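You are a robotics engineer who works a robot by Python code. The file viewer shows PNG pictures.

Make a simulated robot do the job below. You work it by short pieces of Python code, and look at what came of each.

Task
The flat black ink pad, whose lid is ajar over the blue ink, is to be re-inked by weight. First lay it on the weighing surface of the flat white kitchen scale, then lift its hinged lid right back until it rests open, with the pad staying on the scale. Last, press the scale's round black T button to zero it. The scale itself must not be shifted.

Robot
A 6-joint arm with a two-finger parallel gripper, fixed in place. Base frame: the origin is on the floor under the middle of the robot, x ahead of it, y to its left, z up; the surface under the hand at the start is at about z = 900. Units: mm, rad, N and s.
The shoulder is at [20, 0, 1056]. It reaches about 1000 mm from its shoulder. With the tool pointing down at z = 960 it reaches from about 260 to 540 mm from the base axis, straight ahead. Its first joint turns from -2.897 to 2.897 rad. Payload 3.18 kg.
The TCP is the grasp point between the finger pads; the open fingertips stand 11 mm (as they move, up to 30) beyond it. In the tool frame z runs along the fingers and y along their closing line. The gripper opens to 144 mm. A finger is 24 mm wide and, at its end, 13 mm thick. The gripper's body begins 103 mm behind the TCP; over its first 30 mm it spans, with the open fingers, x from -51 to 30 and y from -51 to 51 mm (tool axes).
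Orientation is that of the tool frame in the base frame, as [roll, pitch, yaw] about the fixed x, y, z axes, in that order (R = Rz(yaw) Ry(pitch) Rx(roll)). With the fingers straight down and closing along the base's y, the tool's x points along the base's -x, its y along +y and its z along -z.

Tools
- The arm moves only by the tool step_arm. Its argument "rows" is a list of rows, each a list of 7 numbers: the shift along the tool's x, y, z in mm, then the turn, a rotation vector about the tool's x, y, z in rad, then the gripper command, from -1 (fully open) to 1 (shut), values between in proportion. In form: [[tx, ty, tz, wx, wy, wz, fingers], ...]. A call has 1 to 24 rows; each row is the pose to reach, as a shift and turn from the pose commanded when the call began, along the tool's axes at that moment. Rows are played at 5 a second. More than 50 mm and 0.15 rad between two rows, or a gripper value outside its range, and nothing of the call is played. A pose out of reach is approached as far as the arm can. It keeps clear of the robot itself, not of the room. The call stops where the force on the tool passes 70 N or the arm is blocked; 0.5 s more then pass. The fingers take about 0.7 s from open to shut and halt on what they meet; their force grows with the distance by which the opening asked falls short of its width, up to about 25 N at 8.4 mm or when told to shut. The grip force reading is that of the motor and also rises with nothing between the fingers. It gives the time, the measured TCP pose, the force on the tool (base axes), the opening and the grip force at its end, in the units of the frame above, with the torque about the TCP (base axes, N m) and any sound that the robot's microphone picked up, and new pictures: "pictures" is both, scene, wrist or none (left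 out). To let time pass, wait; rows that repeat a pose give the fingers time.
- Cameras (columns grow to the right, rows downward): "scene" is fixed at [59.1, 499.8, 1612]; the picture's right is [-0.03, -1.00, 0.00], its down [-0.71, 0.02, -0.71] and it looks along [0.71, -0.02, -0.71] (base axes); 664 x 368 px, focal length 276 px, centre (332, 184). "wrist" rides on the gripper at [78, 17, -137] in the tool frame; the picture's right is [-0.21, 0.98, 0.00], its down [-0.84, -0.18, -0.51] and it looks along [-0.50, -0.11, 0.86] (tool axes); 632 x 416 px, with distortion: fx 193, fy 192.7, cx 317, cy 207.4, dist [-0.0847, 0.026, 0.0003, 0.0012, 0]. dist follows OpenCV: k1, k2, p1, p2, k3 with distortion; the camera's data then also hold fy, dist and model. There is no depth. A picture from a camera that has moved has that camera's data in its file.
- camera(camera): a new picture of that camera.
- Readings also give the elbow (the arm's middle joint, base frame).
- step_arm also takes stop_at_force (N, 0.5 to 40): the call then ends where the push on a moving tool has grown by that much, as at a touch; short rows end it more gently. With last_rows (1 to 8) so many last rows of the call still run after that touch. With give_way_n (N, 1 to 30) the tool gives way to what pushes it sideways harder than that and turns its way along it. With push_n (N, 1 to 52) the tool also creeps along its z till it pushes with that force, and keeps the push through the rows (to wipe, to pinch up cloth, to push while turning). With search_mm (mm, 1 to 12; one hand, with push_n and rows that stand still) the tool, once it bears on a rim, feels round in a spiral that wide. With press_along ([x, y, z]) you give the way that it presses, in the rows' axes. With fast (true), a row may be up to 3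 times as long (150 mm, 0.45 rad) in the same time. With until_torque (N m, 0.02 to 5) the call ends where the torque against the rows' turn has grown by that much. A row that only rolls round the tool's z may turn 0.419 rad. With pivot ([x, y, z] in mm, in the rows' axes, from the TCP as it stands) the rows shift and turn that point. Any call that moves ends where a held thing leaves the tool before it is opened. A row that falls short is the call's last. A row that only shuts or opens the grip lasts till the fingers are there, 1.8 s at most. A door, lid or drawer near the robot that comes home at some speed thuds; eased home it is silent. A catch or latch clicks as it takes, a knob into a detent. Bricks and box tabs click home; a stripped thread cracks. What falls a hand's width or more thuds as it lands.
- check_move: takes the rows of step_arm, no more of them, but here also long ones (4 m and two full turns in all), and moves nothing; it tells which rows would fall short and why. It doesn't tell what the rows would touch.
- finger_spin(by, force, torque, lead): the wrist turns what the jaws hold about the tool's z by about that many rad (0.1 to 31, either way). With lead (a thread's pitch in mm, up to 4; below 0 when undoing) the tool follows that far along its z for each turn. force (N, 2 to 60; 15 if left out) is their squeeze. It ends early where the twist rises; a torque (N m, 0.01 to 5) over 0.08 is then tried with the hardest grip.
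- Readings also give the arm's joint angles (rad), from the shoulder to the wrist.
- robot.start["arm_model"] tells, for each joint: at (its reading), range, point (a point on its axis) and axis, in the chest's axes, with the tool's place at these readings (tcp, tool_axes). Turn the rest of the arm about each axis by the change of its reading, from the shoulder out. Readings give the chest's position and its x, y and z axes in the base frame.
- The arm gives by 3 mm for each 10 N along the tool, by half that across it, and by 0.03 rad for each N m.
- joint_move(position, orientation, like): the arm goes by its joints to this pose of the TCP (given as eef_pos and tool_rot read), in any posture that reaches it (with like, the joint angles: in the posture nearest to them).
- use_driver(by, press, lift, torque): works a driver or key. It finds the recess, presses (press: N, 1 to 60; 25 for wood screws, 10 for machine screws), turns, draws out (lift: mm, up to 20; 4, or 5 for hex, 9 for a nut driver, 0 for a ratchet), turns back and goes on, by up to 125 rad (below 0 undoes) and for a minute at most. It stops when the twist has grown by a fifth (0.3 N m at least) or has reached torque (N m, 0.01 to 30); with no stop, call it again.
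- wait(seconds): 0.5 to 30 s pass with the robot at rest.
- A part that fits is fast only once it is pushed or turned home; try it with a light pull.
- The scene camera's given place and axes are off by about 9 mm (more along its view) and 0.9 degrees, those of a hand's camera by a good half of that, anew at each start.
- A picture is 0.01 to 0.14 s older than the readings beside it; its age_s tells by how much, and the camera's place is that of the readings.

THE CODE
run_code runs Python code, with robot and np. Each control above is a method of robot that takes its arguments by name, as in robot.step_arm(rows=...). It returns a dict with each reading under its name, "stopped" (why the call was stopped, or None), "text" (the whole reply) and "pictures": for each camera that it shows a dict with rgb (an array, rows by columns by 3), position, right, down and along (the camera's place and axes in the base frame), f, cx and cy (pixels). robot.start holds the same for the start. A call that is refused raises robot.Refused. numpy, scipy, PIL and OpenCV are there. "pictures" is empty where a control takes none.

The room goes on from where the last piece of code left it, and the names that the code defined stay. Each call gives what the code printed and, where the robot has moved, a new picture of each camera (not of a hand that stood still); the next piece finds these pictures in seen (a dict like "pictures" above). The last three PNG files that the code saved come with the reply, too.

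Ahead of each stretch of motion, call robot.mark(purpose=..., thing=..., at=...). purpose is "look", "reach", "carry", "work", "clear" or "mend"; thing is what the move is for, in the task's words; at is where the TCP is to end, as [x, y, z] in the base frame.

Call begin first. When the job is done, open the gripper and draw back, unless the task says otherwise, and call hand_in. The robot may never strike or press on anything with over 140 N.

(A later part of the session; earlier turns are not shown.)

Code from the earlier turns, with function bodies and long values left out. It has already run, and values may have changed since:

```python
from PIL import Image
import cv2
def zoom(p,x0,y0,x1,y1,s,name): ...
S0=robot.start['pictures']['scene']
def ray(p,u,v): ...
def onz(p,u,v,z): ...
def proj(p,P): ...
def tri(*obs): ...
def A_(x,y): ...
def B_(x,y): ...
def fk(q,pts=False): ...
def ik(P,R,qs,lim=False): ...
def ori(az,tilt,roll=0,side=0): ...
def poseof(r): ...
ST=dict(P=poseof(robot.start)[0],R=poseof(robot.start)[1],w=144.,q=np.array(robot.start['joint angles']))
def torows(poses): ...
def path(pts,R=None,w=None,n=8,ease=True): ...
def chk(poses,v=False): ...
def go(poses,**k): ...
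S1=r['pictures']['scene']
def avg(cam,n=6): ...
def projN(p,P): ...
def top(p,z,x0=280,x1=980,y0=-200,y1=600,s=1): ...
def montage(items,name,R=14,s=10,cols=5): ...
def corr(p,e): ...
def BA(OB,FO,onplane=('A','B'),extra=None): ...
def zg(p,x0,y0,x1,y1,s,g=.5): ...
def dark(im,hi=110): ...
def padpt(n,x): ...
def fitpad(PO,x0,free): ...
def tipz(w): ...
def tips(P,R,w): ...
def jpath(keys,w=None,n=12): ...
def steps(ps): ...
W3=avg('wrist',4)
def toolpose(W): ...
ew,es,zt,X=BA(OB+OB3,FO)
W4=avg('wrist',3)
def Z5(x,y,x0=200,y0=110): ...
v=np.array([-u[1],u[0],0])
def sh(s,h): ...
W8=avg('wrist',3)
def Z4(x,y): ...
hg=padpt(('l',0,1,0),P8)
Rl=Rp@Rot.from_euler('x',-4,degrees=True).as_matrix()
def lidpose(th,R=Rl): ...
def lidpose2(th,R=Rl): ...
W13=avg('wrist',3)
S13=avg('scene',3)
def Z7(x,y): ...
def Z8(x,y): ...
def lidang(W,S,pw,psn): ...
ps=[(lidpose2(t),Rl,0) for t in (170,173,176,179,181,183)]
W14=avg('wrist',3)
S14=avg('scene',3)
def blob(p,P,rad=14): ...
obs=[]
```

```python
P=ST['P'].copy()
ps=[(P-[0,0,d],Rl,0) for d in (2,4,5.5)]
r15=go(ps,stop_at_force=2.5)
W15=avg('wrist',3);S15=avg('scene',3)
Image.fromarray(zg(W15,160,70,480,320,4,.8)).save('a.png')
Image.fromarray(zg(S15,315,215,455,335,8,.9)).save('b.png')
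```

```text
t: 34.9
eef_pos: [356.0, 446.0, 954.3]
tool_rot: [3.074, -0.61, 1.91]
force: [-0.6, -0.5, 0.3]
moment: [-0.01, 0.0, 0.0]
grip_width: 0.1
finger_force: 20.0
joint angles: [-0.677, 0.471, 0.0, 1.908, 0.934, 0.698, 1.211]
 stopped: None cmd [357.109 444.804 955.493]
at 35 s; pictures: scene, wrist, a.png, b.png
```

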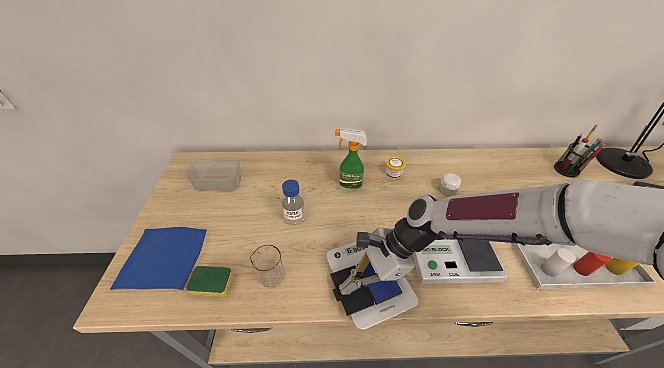

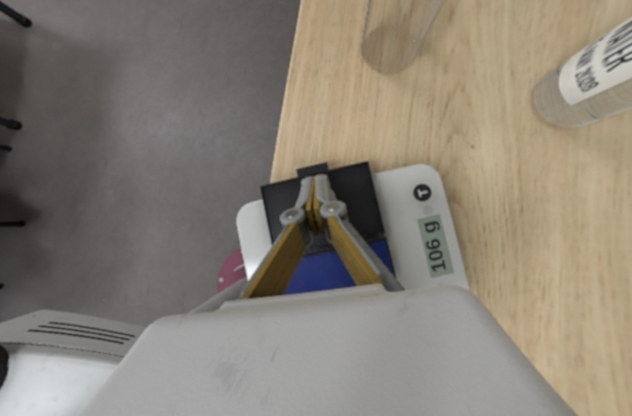

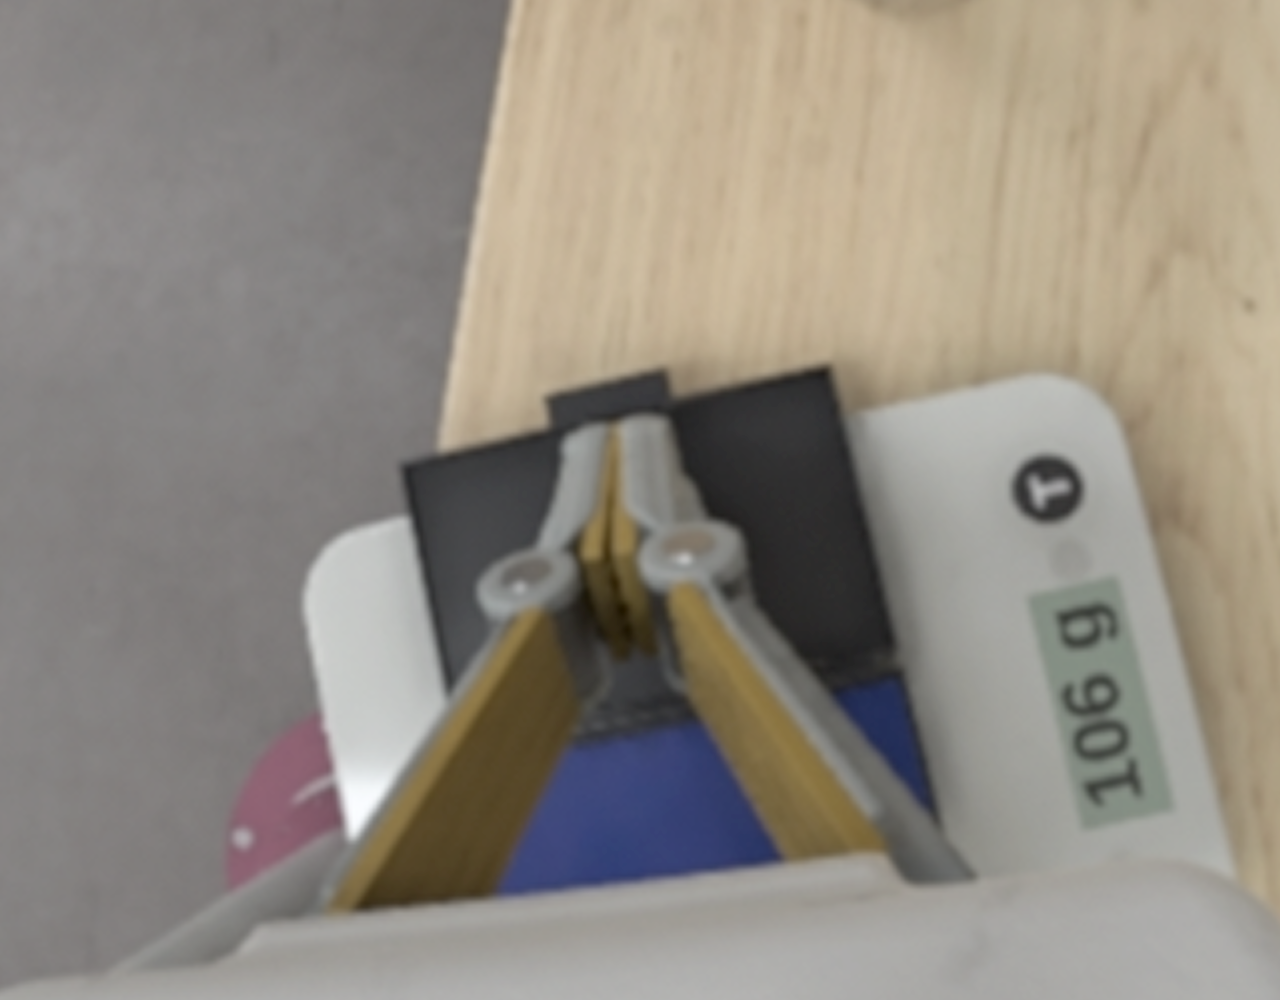

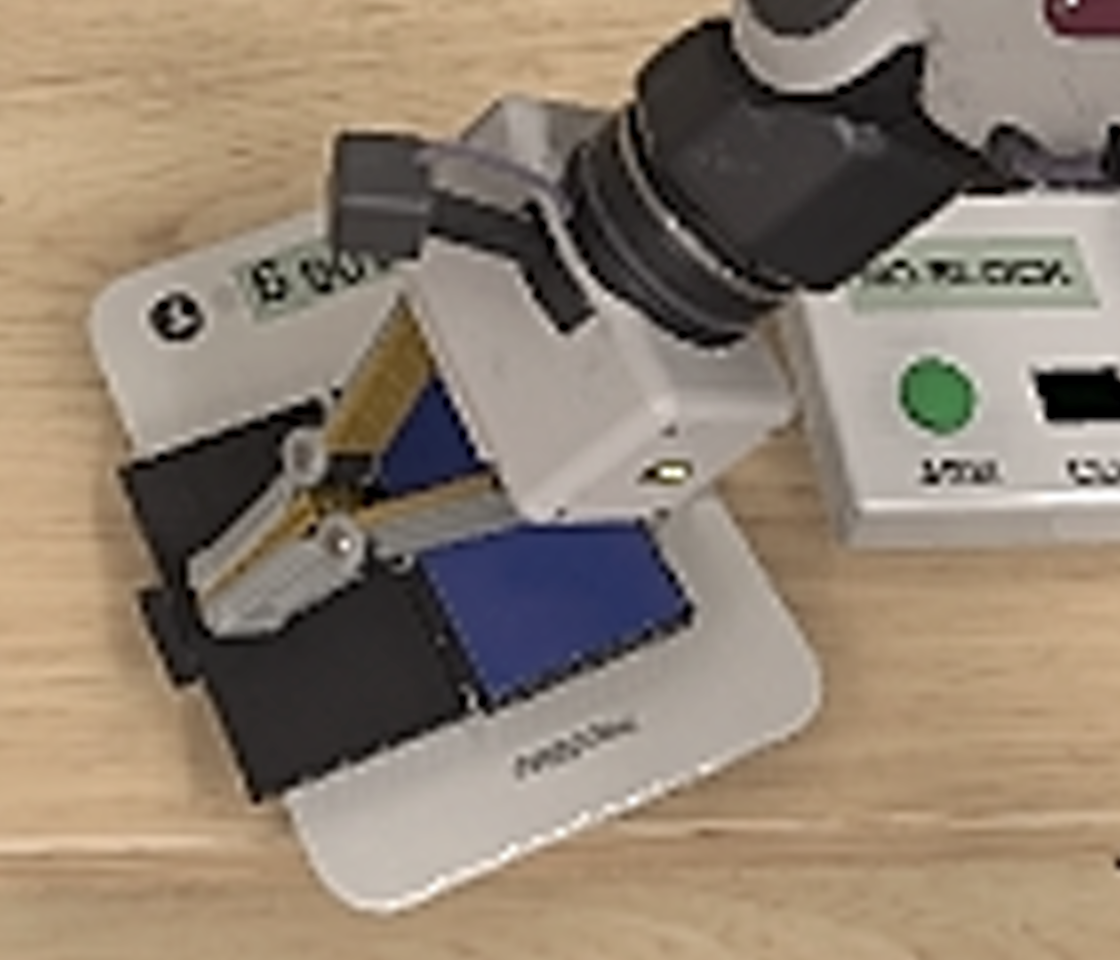

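```python
TBp=np.array([458.3,470.4,923.])
Rt=ori(98,32,180);EDGE=np.array([-11.5,0,27])
PT=TBp-Rt@EDGE
P=ST['P'].copy()
ps=path([P+[3,0,20],(P+PT)/2+[0,0,30],PT+[-6,-1,24],PT+[0,0,13]],Rt,0,11)
assert chk(ps);print([round(tips(*p)[:,2].min()) for p in ps])
robot.mark(purpose='reach',thing="scale's round black T button",at=list(PT))
r16=go(ps)
W16=avg('wrist',3);S16=avg('scene',3)
Image.fromarray(zg(W16,160,70,480,320,4,.8)).save('a.png')
Image.fromarray(zg(S16,305,215,445,335,8,.9)).save('b.png')
tp,Rr=toolpose(W16);print(tp+Rr@EDGE, (proj(corr(S16,es),tp+Rr@EDGE)-[305,215])*8,(proj(corr(S16,es),TBp)-[305,215])*8,(proj(corr(W16,ew),TBp)-[160,70])*4)
```

```text
[935, 945, 949, 952, 955, 955, 954, 952, 949, 944, 937]
t: 37.5
eef_pos: [456.1, 466.3, 965.3]
tool_rot: [3.141, -0.555, 1.712]
force: [-0.7, 0.4, 0.2]
moment: [0.01, 0.01, 0.0]
grip_width: 0.1
finger_force: 19.5
joint angles: [-0.621, 0.634, 0.0, 1.545, 0.698, 0.815, 1.599]
 stopped: None cmd [458.934 465.889 964.991]
[457.45  469.009 934.938] [266.323 301.704] [261.371 317.693] [643.753 505.74 ]
at 38 s; pictures: scene, wrist, a.png, b.png
```

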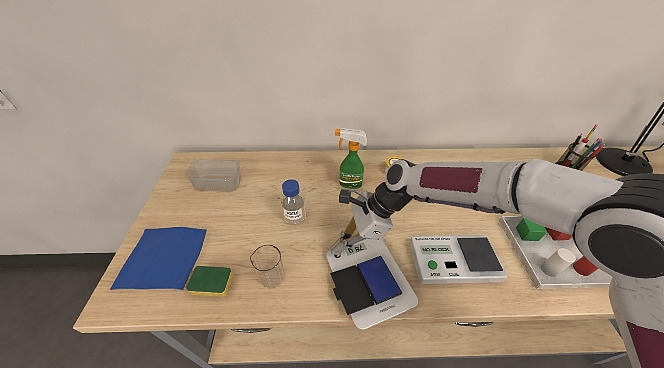

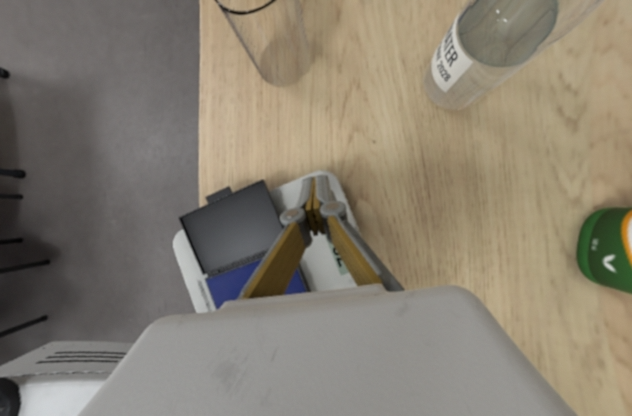

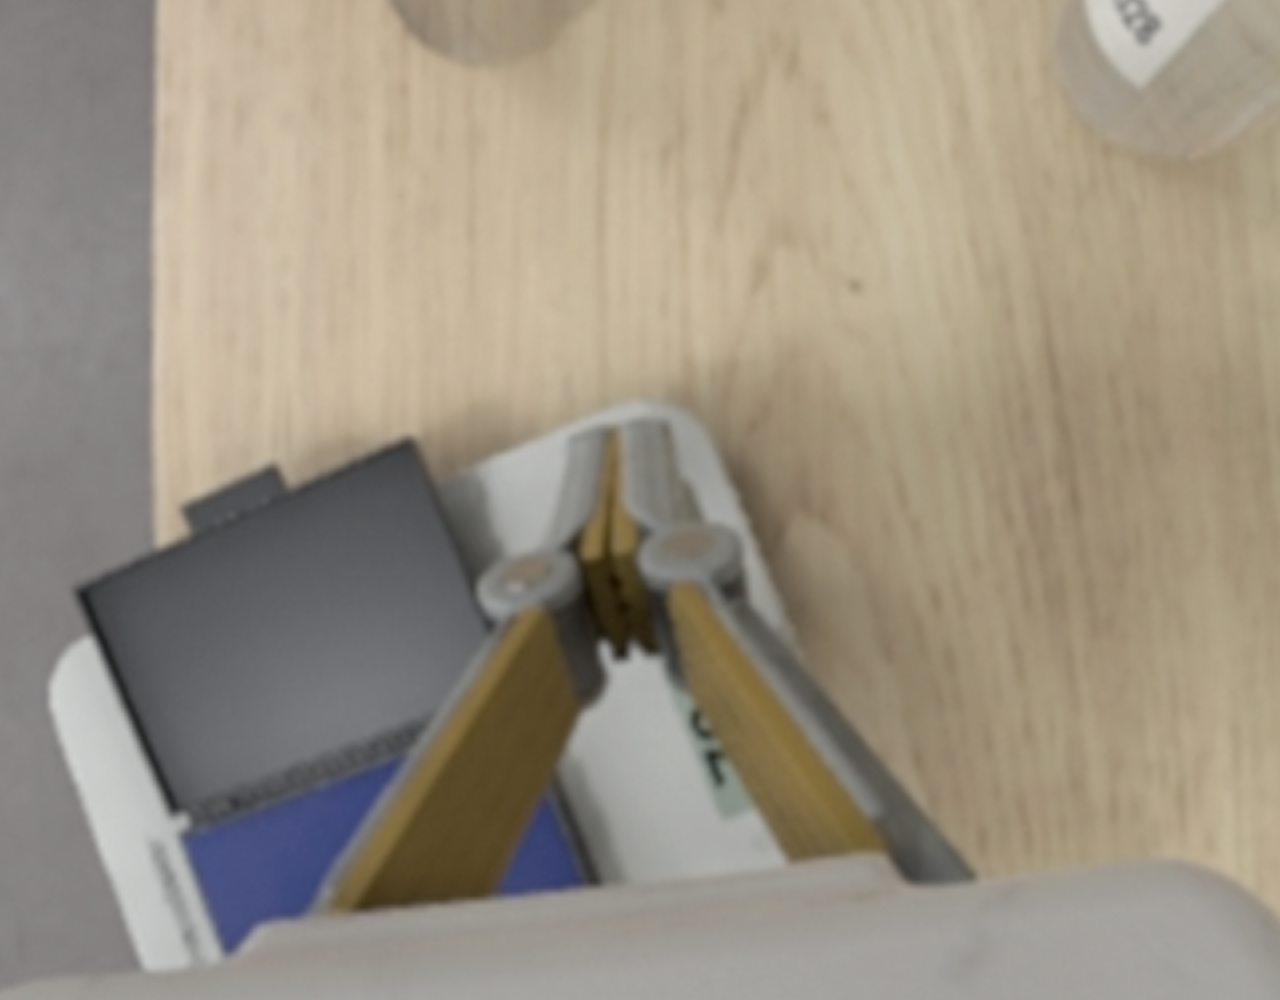

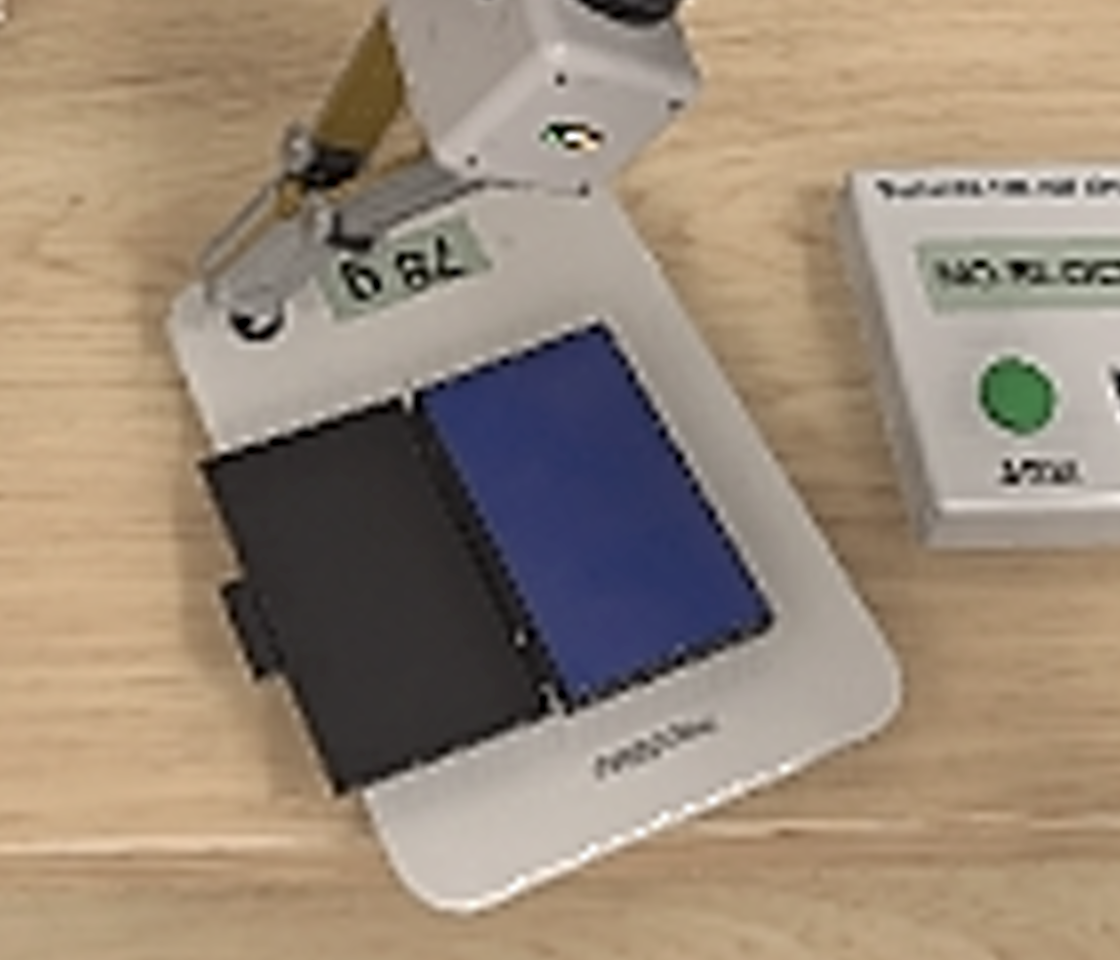

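```python
PT2=PT+[1,1.5,0]
ps=[(PT2+[0,0,d],Rt,0) for d in (9,6,3.5,2,.8,-.4,-1.6,-2.8,-4,-5.2,-6.4,-7.5)]+[(PT2+[0,0,d],Rt,0) for d in (-1,9)]
robot.mark(purpose='work',thing="scale's round black T button",at=list(PT2))
r17=go(ps,stop_at_force=5,last_rows=2);print(r17['text'])
S17=avg('scene',3)
Image.fromarray(zg(S17,305,215,445,335,8,.9)).save('b.png')
```

```text
t: 41.3
eef_pos: [459.3, 467.7, 956.6]
tool_rot: [3.139, -0.555, 1.712]
force: [0.8, 0.2, 0.9]
moment: [0.0, -0.02, 0.0]
grip_width: 0.1
finger_force: 19.2
joint angles: [-0.623, 0.646, 0.0, 1.545, 0.707, 0.805, 1.588]
 stopped: None cmd [459.934 467.389 960.991]
t: 41.3
eef_pos: [459.3, 467.7, 956.6]
tool_rot: [3.139, -0.555, 1.712]
force: [0.8, 0.2, 0.9]
moment: [0.0, -0.02, 0.0]
grip_width: 0.1
finger_force: 19.2
joint angles: [-0.623, 0.646, 0.0, 1.545, 0.707, 0.805, 1.588]
elbow: [234.5, 155.2, 1349.1]
joints allow a turn about the tool's z of: [1.396, -4.538]
a touch in row 13; it went on from row 14
chest position: [0.9, 0.3, 1055.0]
chest axes: [[1.0, 0.0, 0.0], [0.0, 1.0, 0.0], [0.0, 0.0, 1.0]]
heard: click
at 41 s; pictures: scene, wrist, b.png
```

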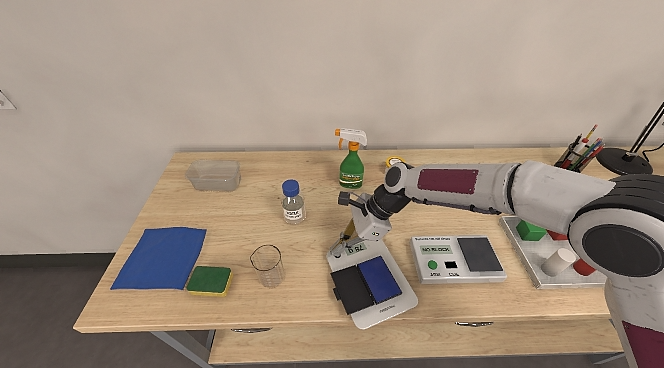

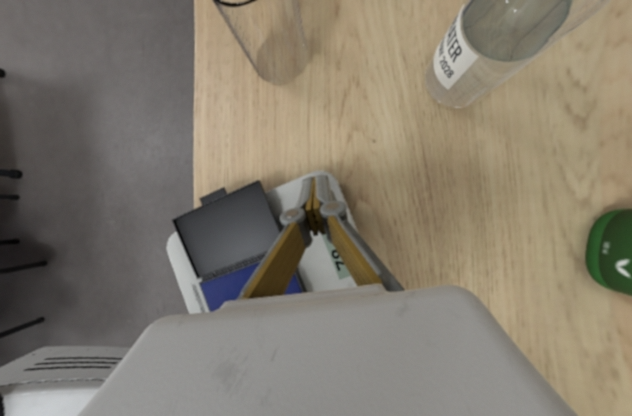

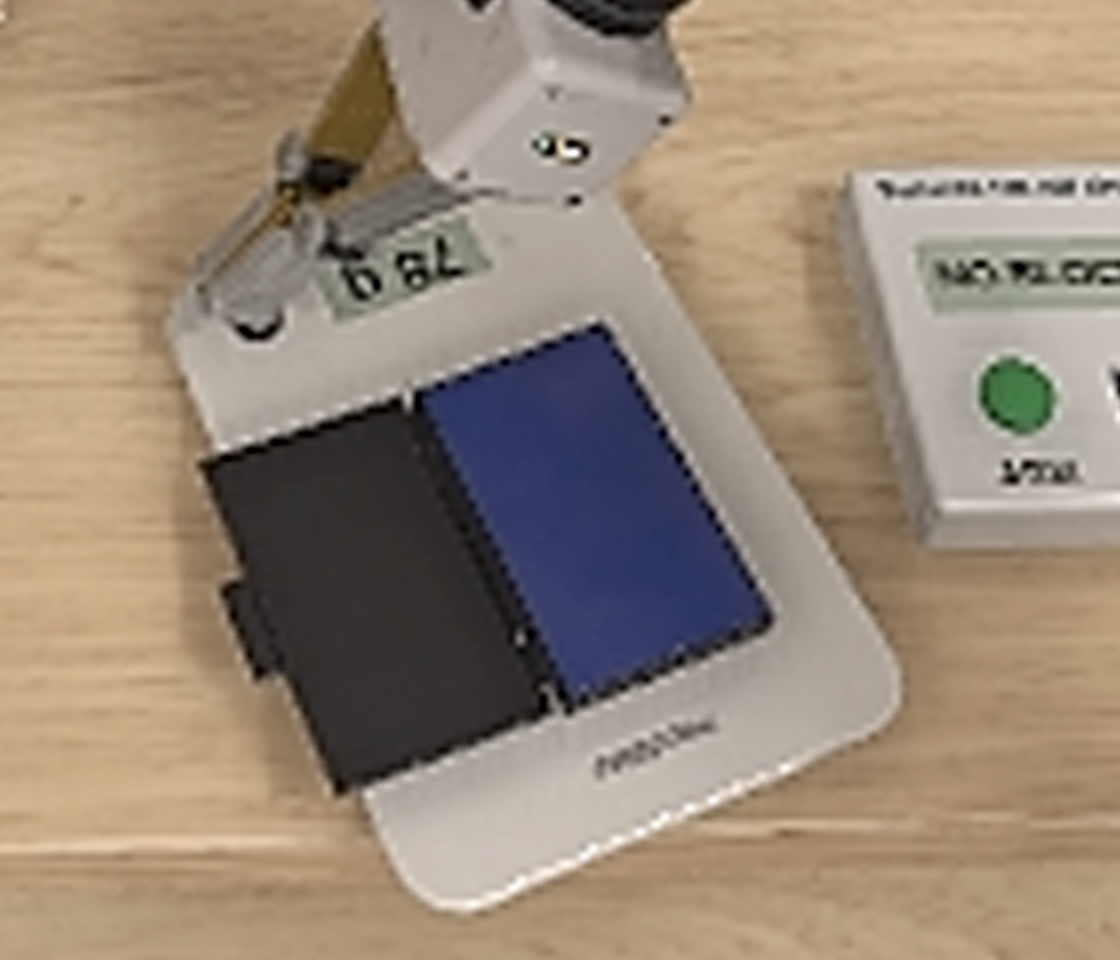

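```python
ST['P'][2]=957.2
r=robot.wait(seconds=1.5);print(r['text'])
S18=avg('scene',3)
Image.fromarray(zg(S18,305,215,445,335,8,.9)).save('b.png')
```

```text
t: 42.8
eef_pos: [459.3, 467.7, 956.6]
tool_rot: [3.139, -0.555, 1.712]
force: [0.5, -0.3, 0.7]
mean force: [-0.02, 0.25, -0.13]
moment: [0.0, -0.02, -0.03]
grip_width: 0.1
finger_force: 19.4
joint angles: [-0.623, 0.646, 0.0, 1.545, 0.705, 0.805, 1.588]
elbow: [234.5, 155.2, 1349.1]
chest position: [0.9, 0.3, 1055.0]
chest axes: [[1.0, 0.0, 0.0], [0.0, 1.0, 0.0], [0.0, 0.0, 1.0]]
at 43 s; pictures: scene, wrist, b.png
```

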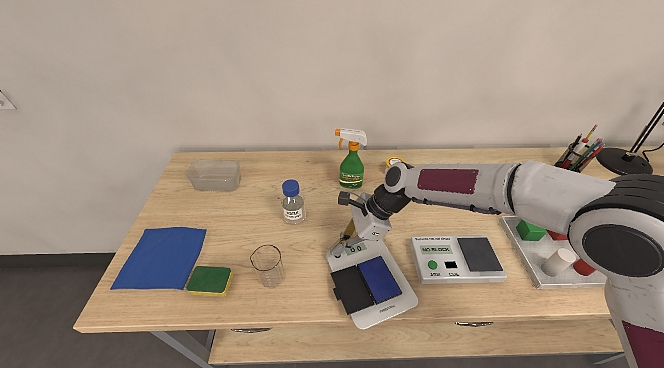

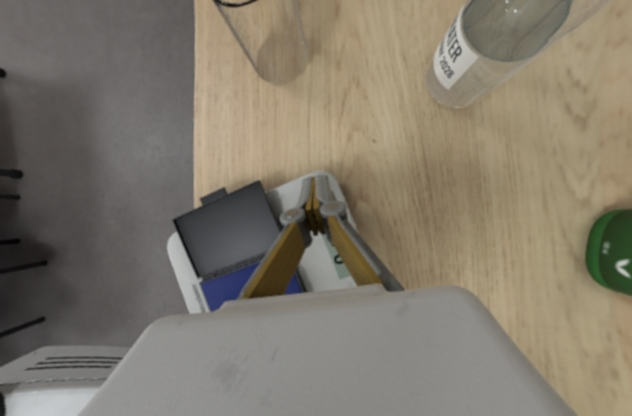

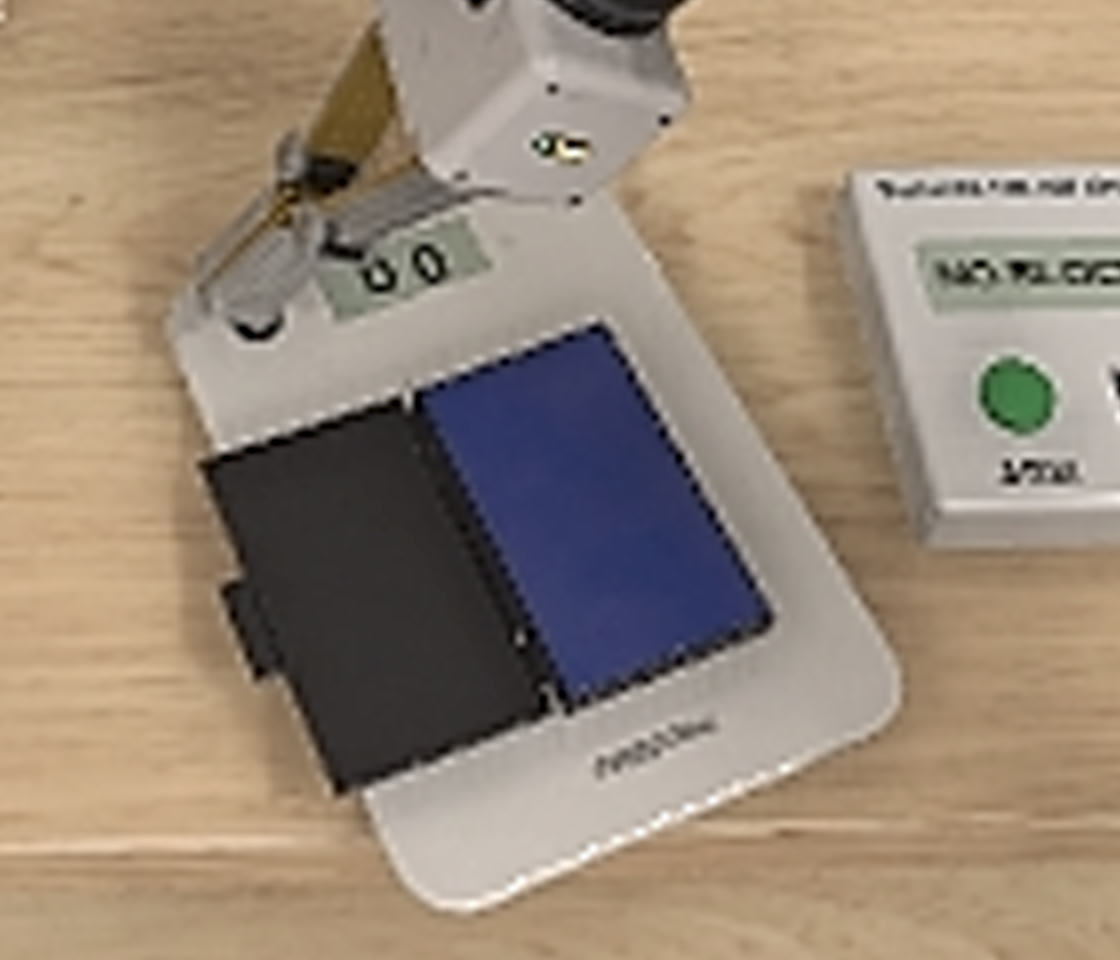

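```python
P=ST['P'].copy();Re=ori(72,38,180);PE=np.array([445,385,1075.])
ps=path([P+[-2,-12,38],PE],Re,0,9)
ps=[(p,R,w) for (p,R,_),w in zip(ps,(0,0,20,50,85,120,144,144,144))]
assert chk(ps);print(steps(ps))
robot.mark(purpose='clear',thing='kitchen scale',at=list(PE))
r=go(ps)
W19=avg('wrist',3);S19=avg('scene',3)
Image.fromarray(zg(W19,160,70,480,320,4,.8)).save('a.png')
Image.fromarray(np.hstack([zg(S1,315,150,475,335,5,.9),zg(S19,315,150,475,335,5,.9)])).save('b.png')
print(blob(S0,TBp,7)[:2],blob(S19,TBp,7)[:2])
```

```text
(np.float64(20.773951086657853), np.float64(0.06704863826275655))
t: 45.2
eef_pos: [443.4, 382.7, 1076.1]
tool_rot: [-3.14, -0.663, 1.259]
force: [0.7, -0.9, 0.4]
moment: [-0.02, 0.02, -0.01]
grip_width: 144.1
finger_force: 0.1
joint angles: [-0.55, 0.239, 0.0, 1.885, 0.757, 0.625, 1.892]
 stopped: None cmd [ 445.  385. 1075.]
(337.07522916793823, 254.71898555755615) (337.06709003448486, 254.71454620361328)
at 45 s; pictures: scene, wrist, a.png, b.png
```

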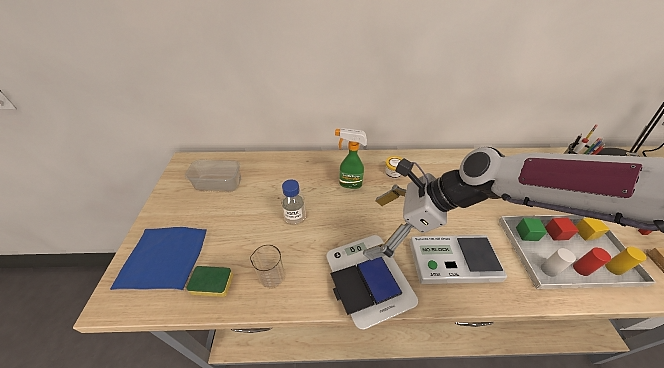

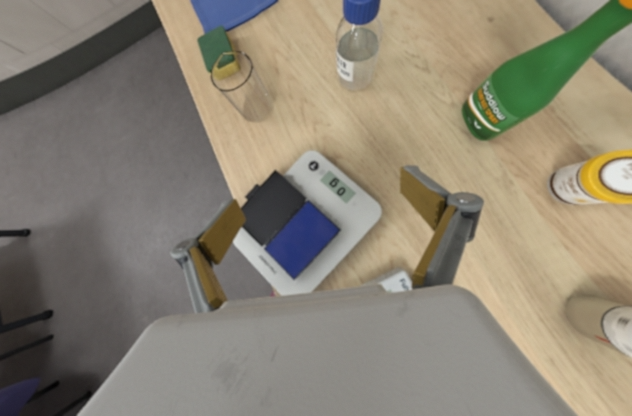

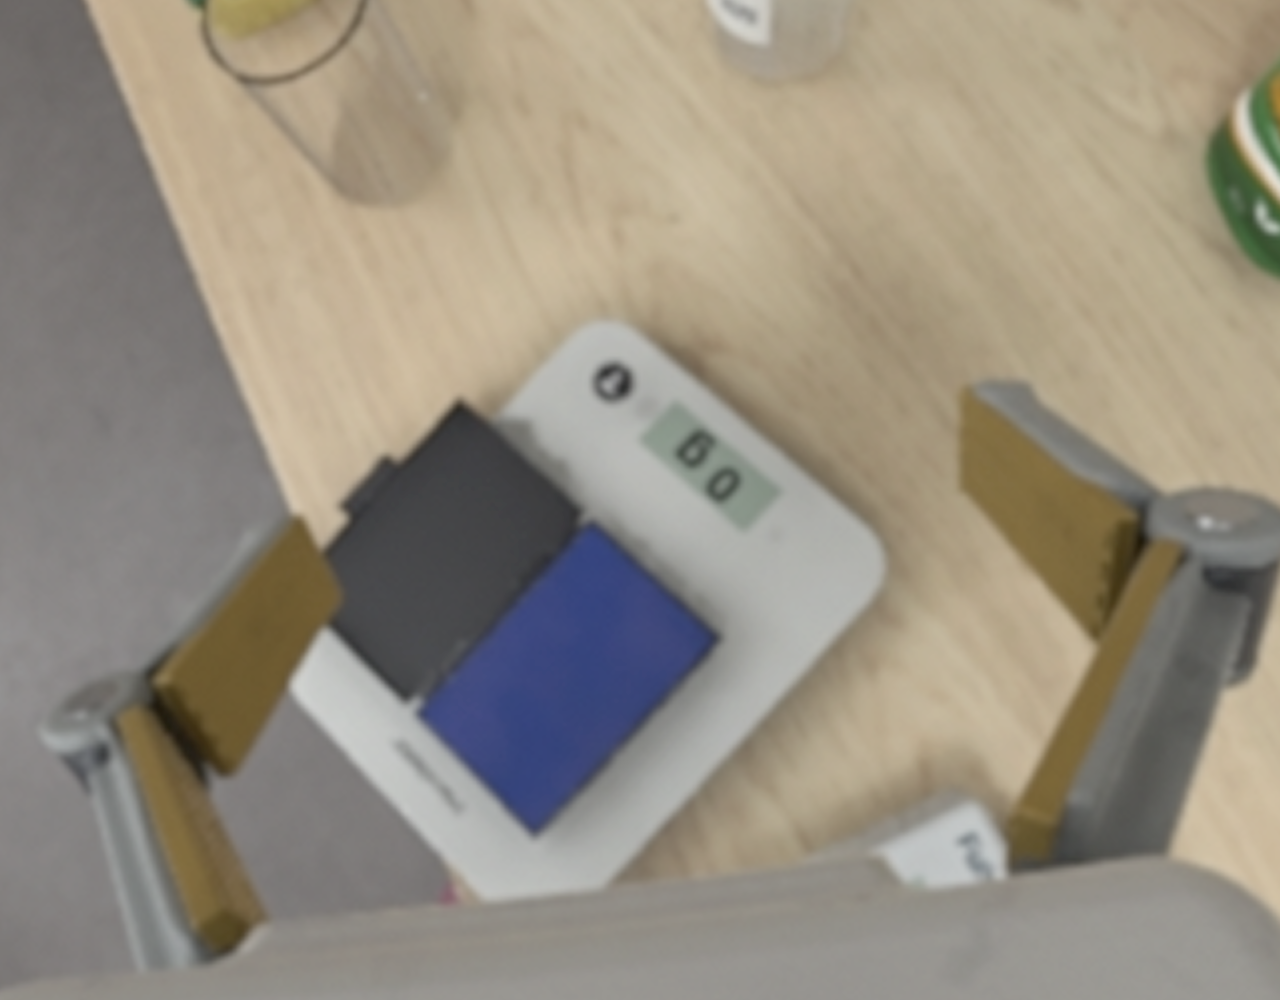

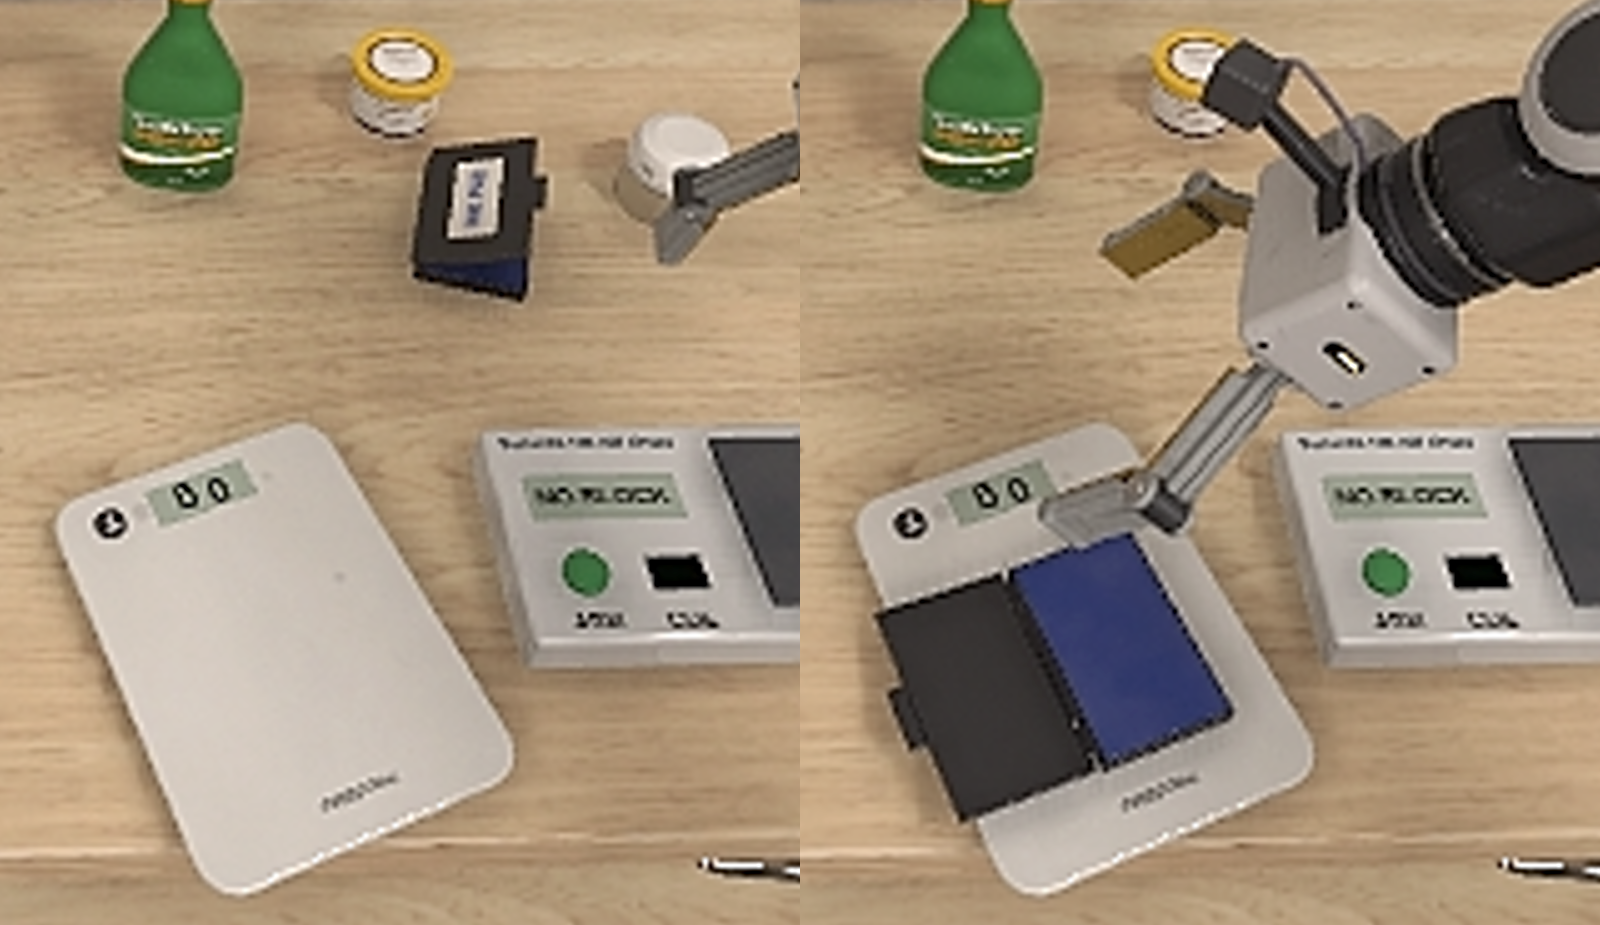

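Request:
hand_in()

```text
Handed in.
```

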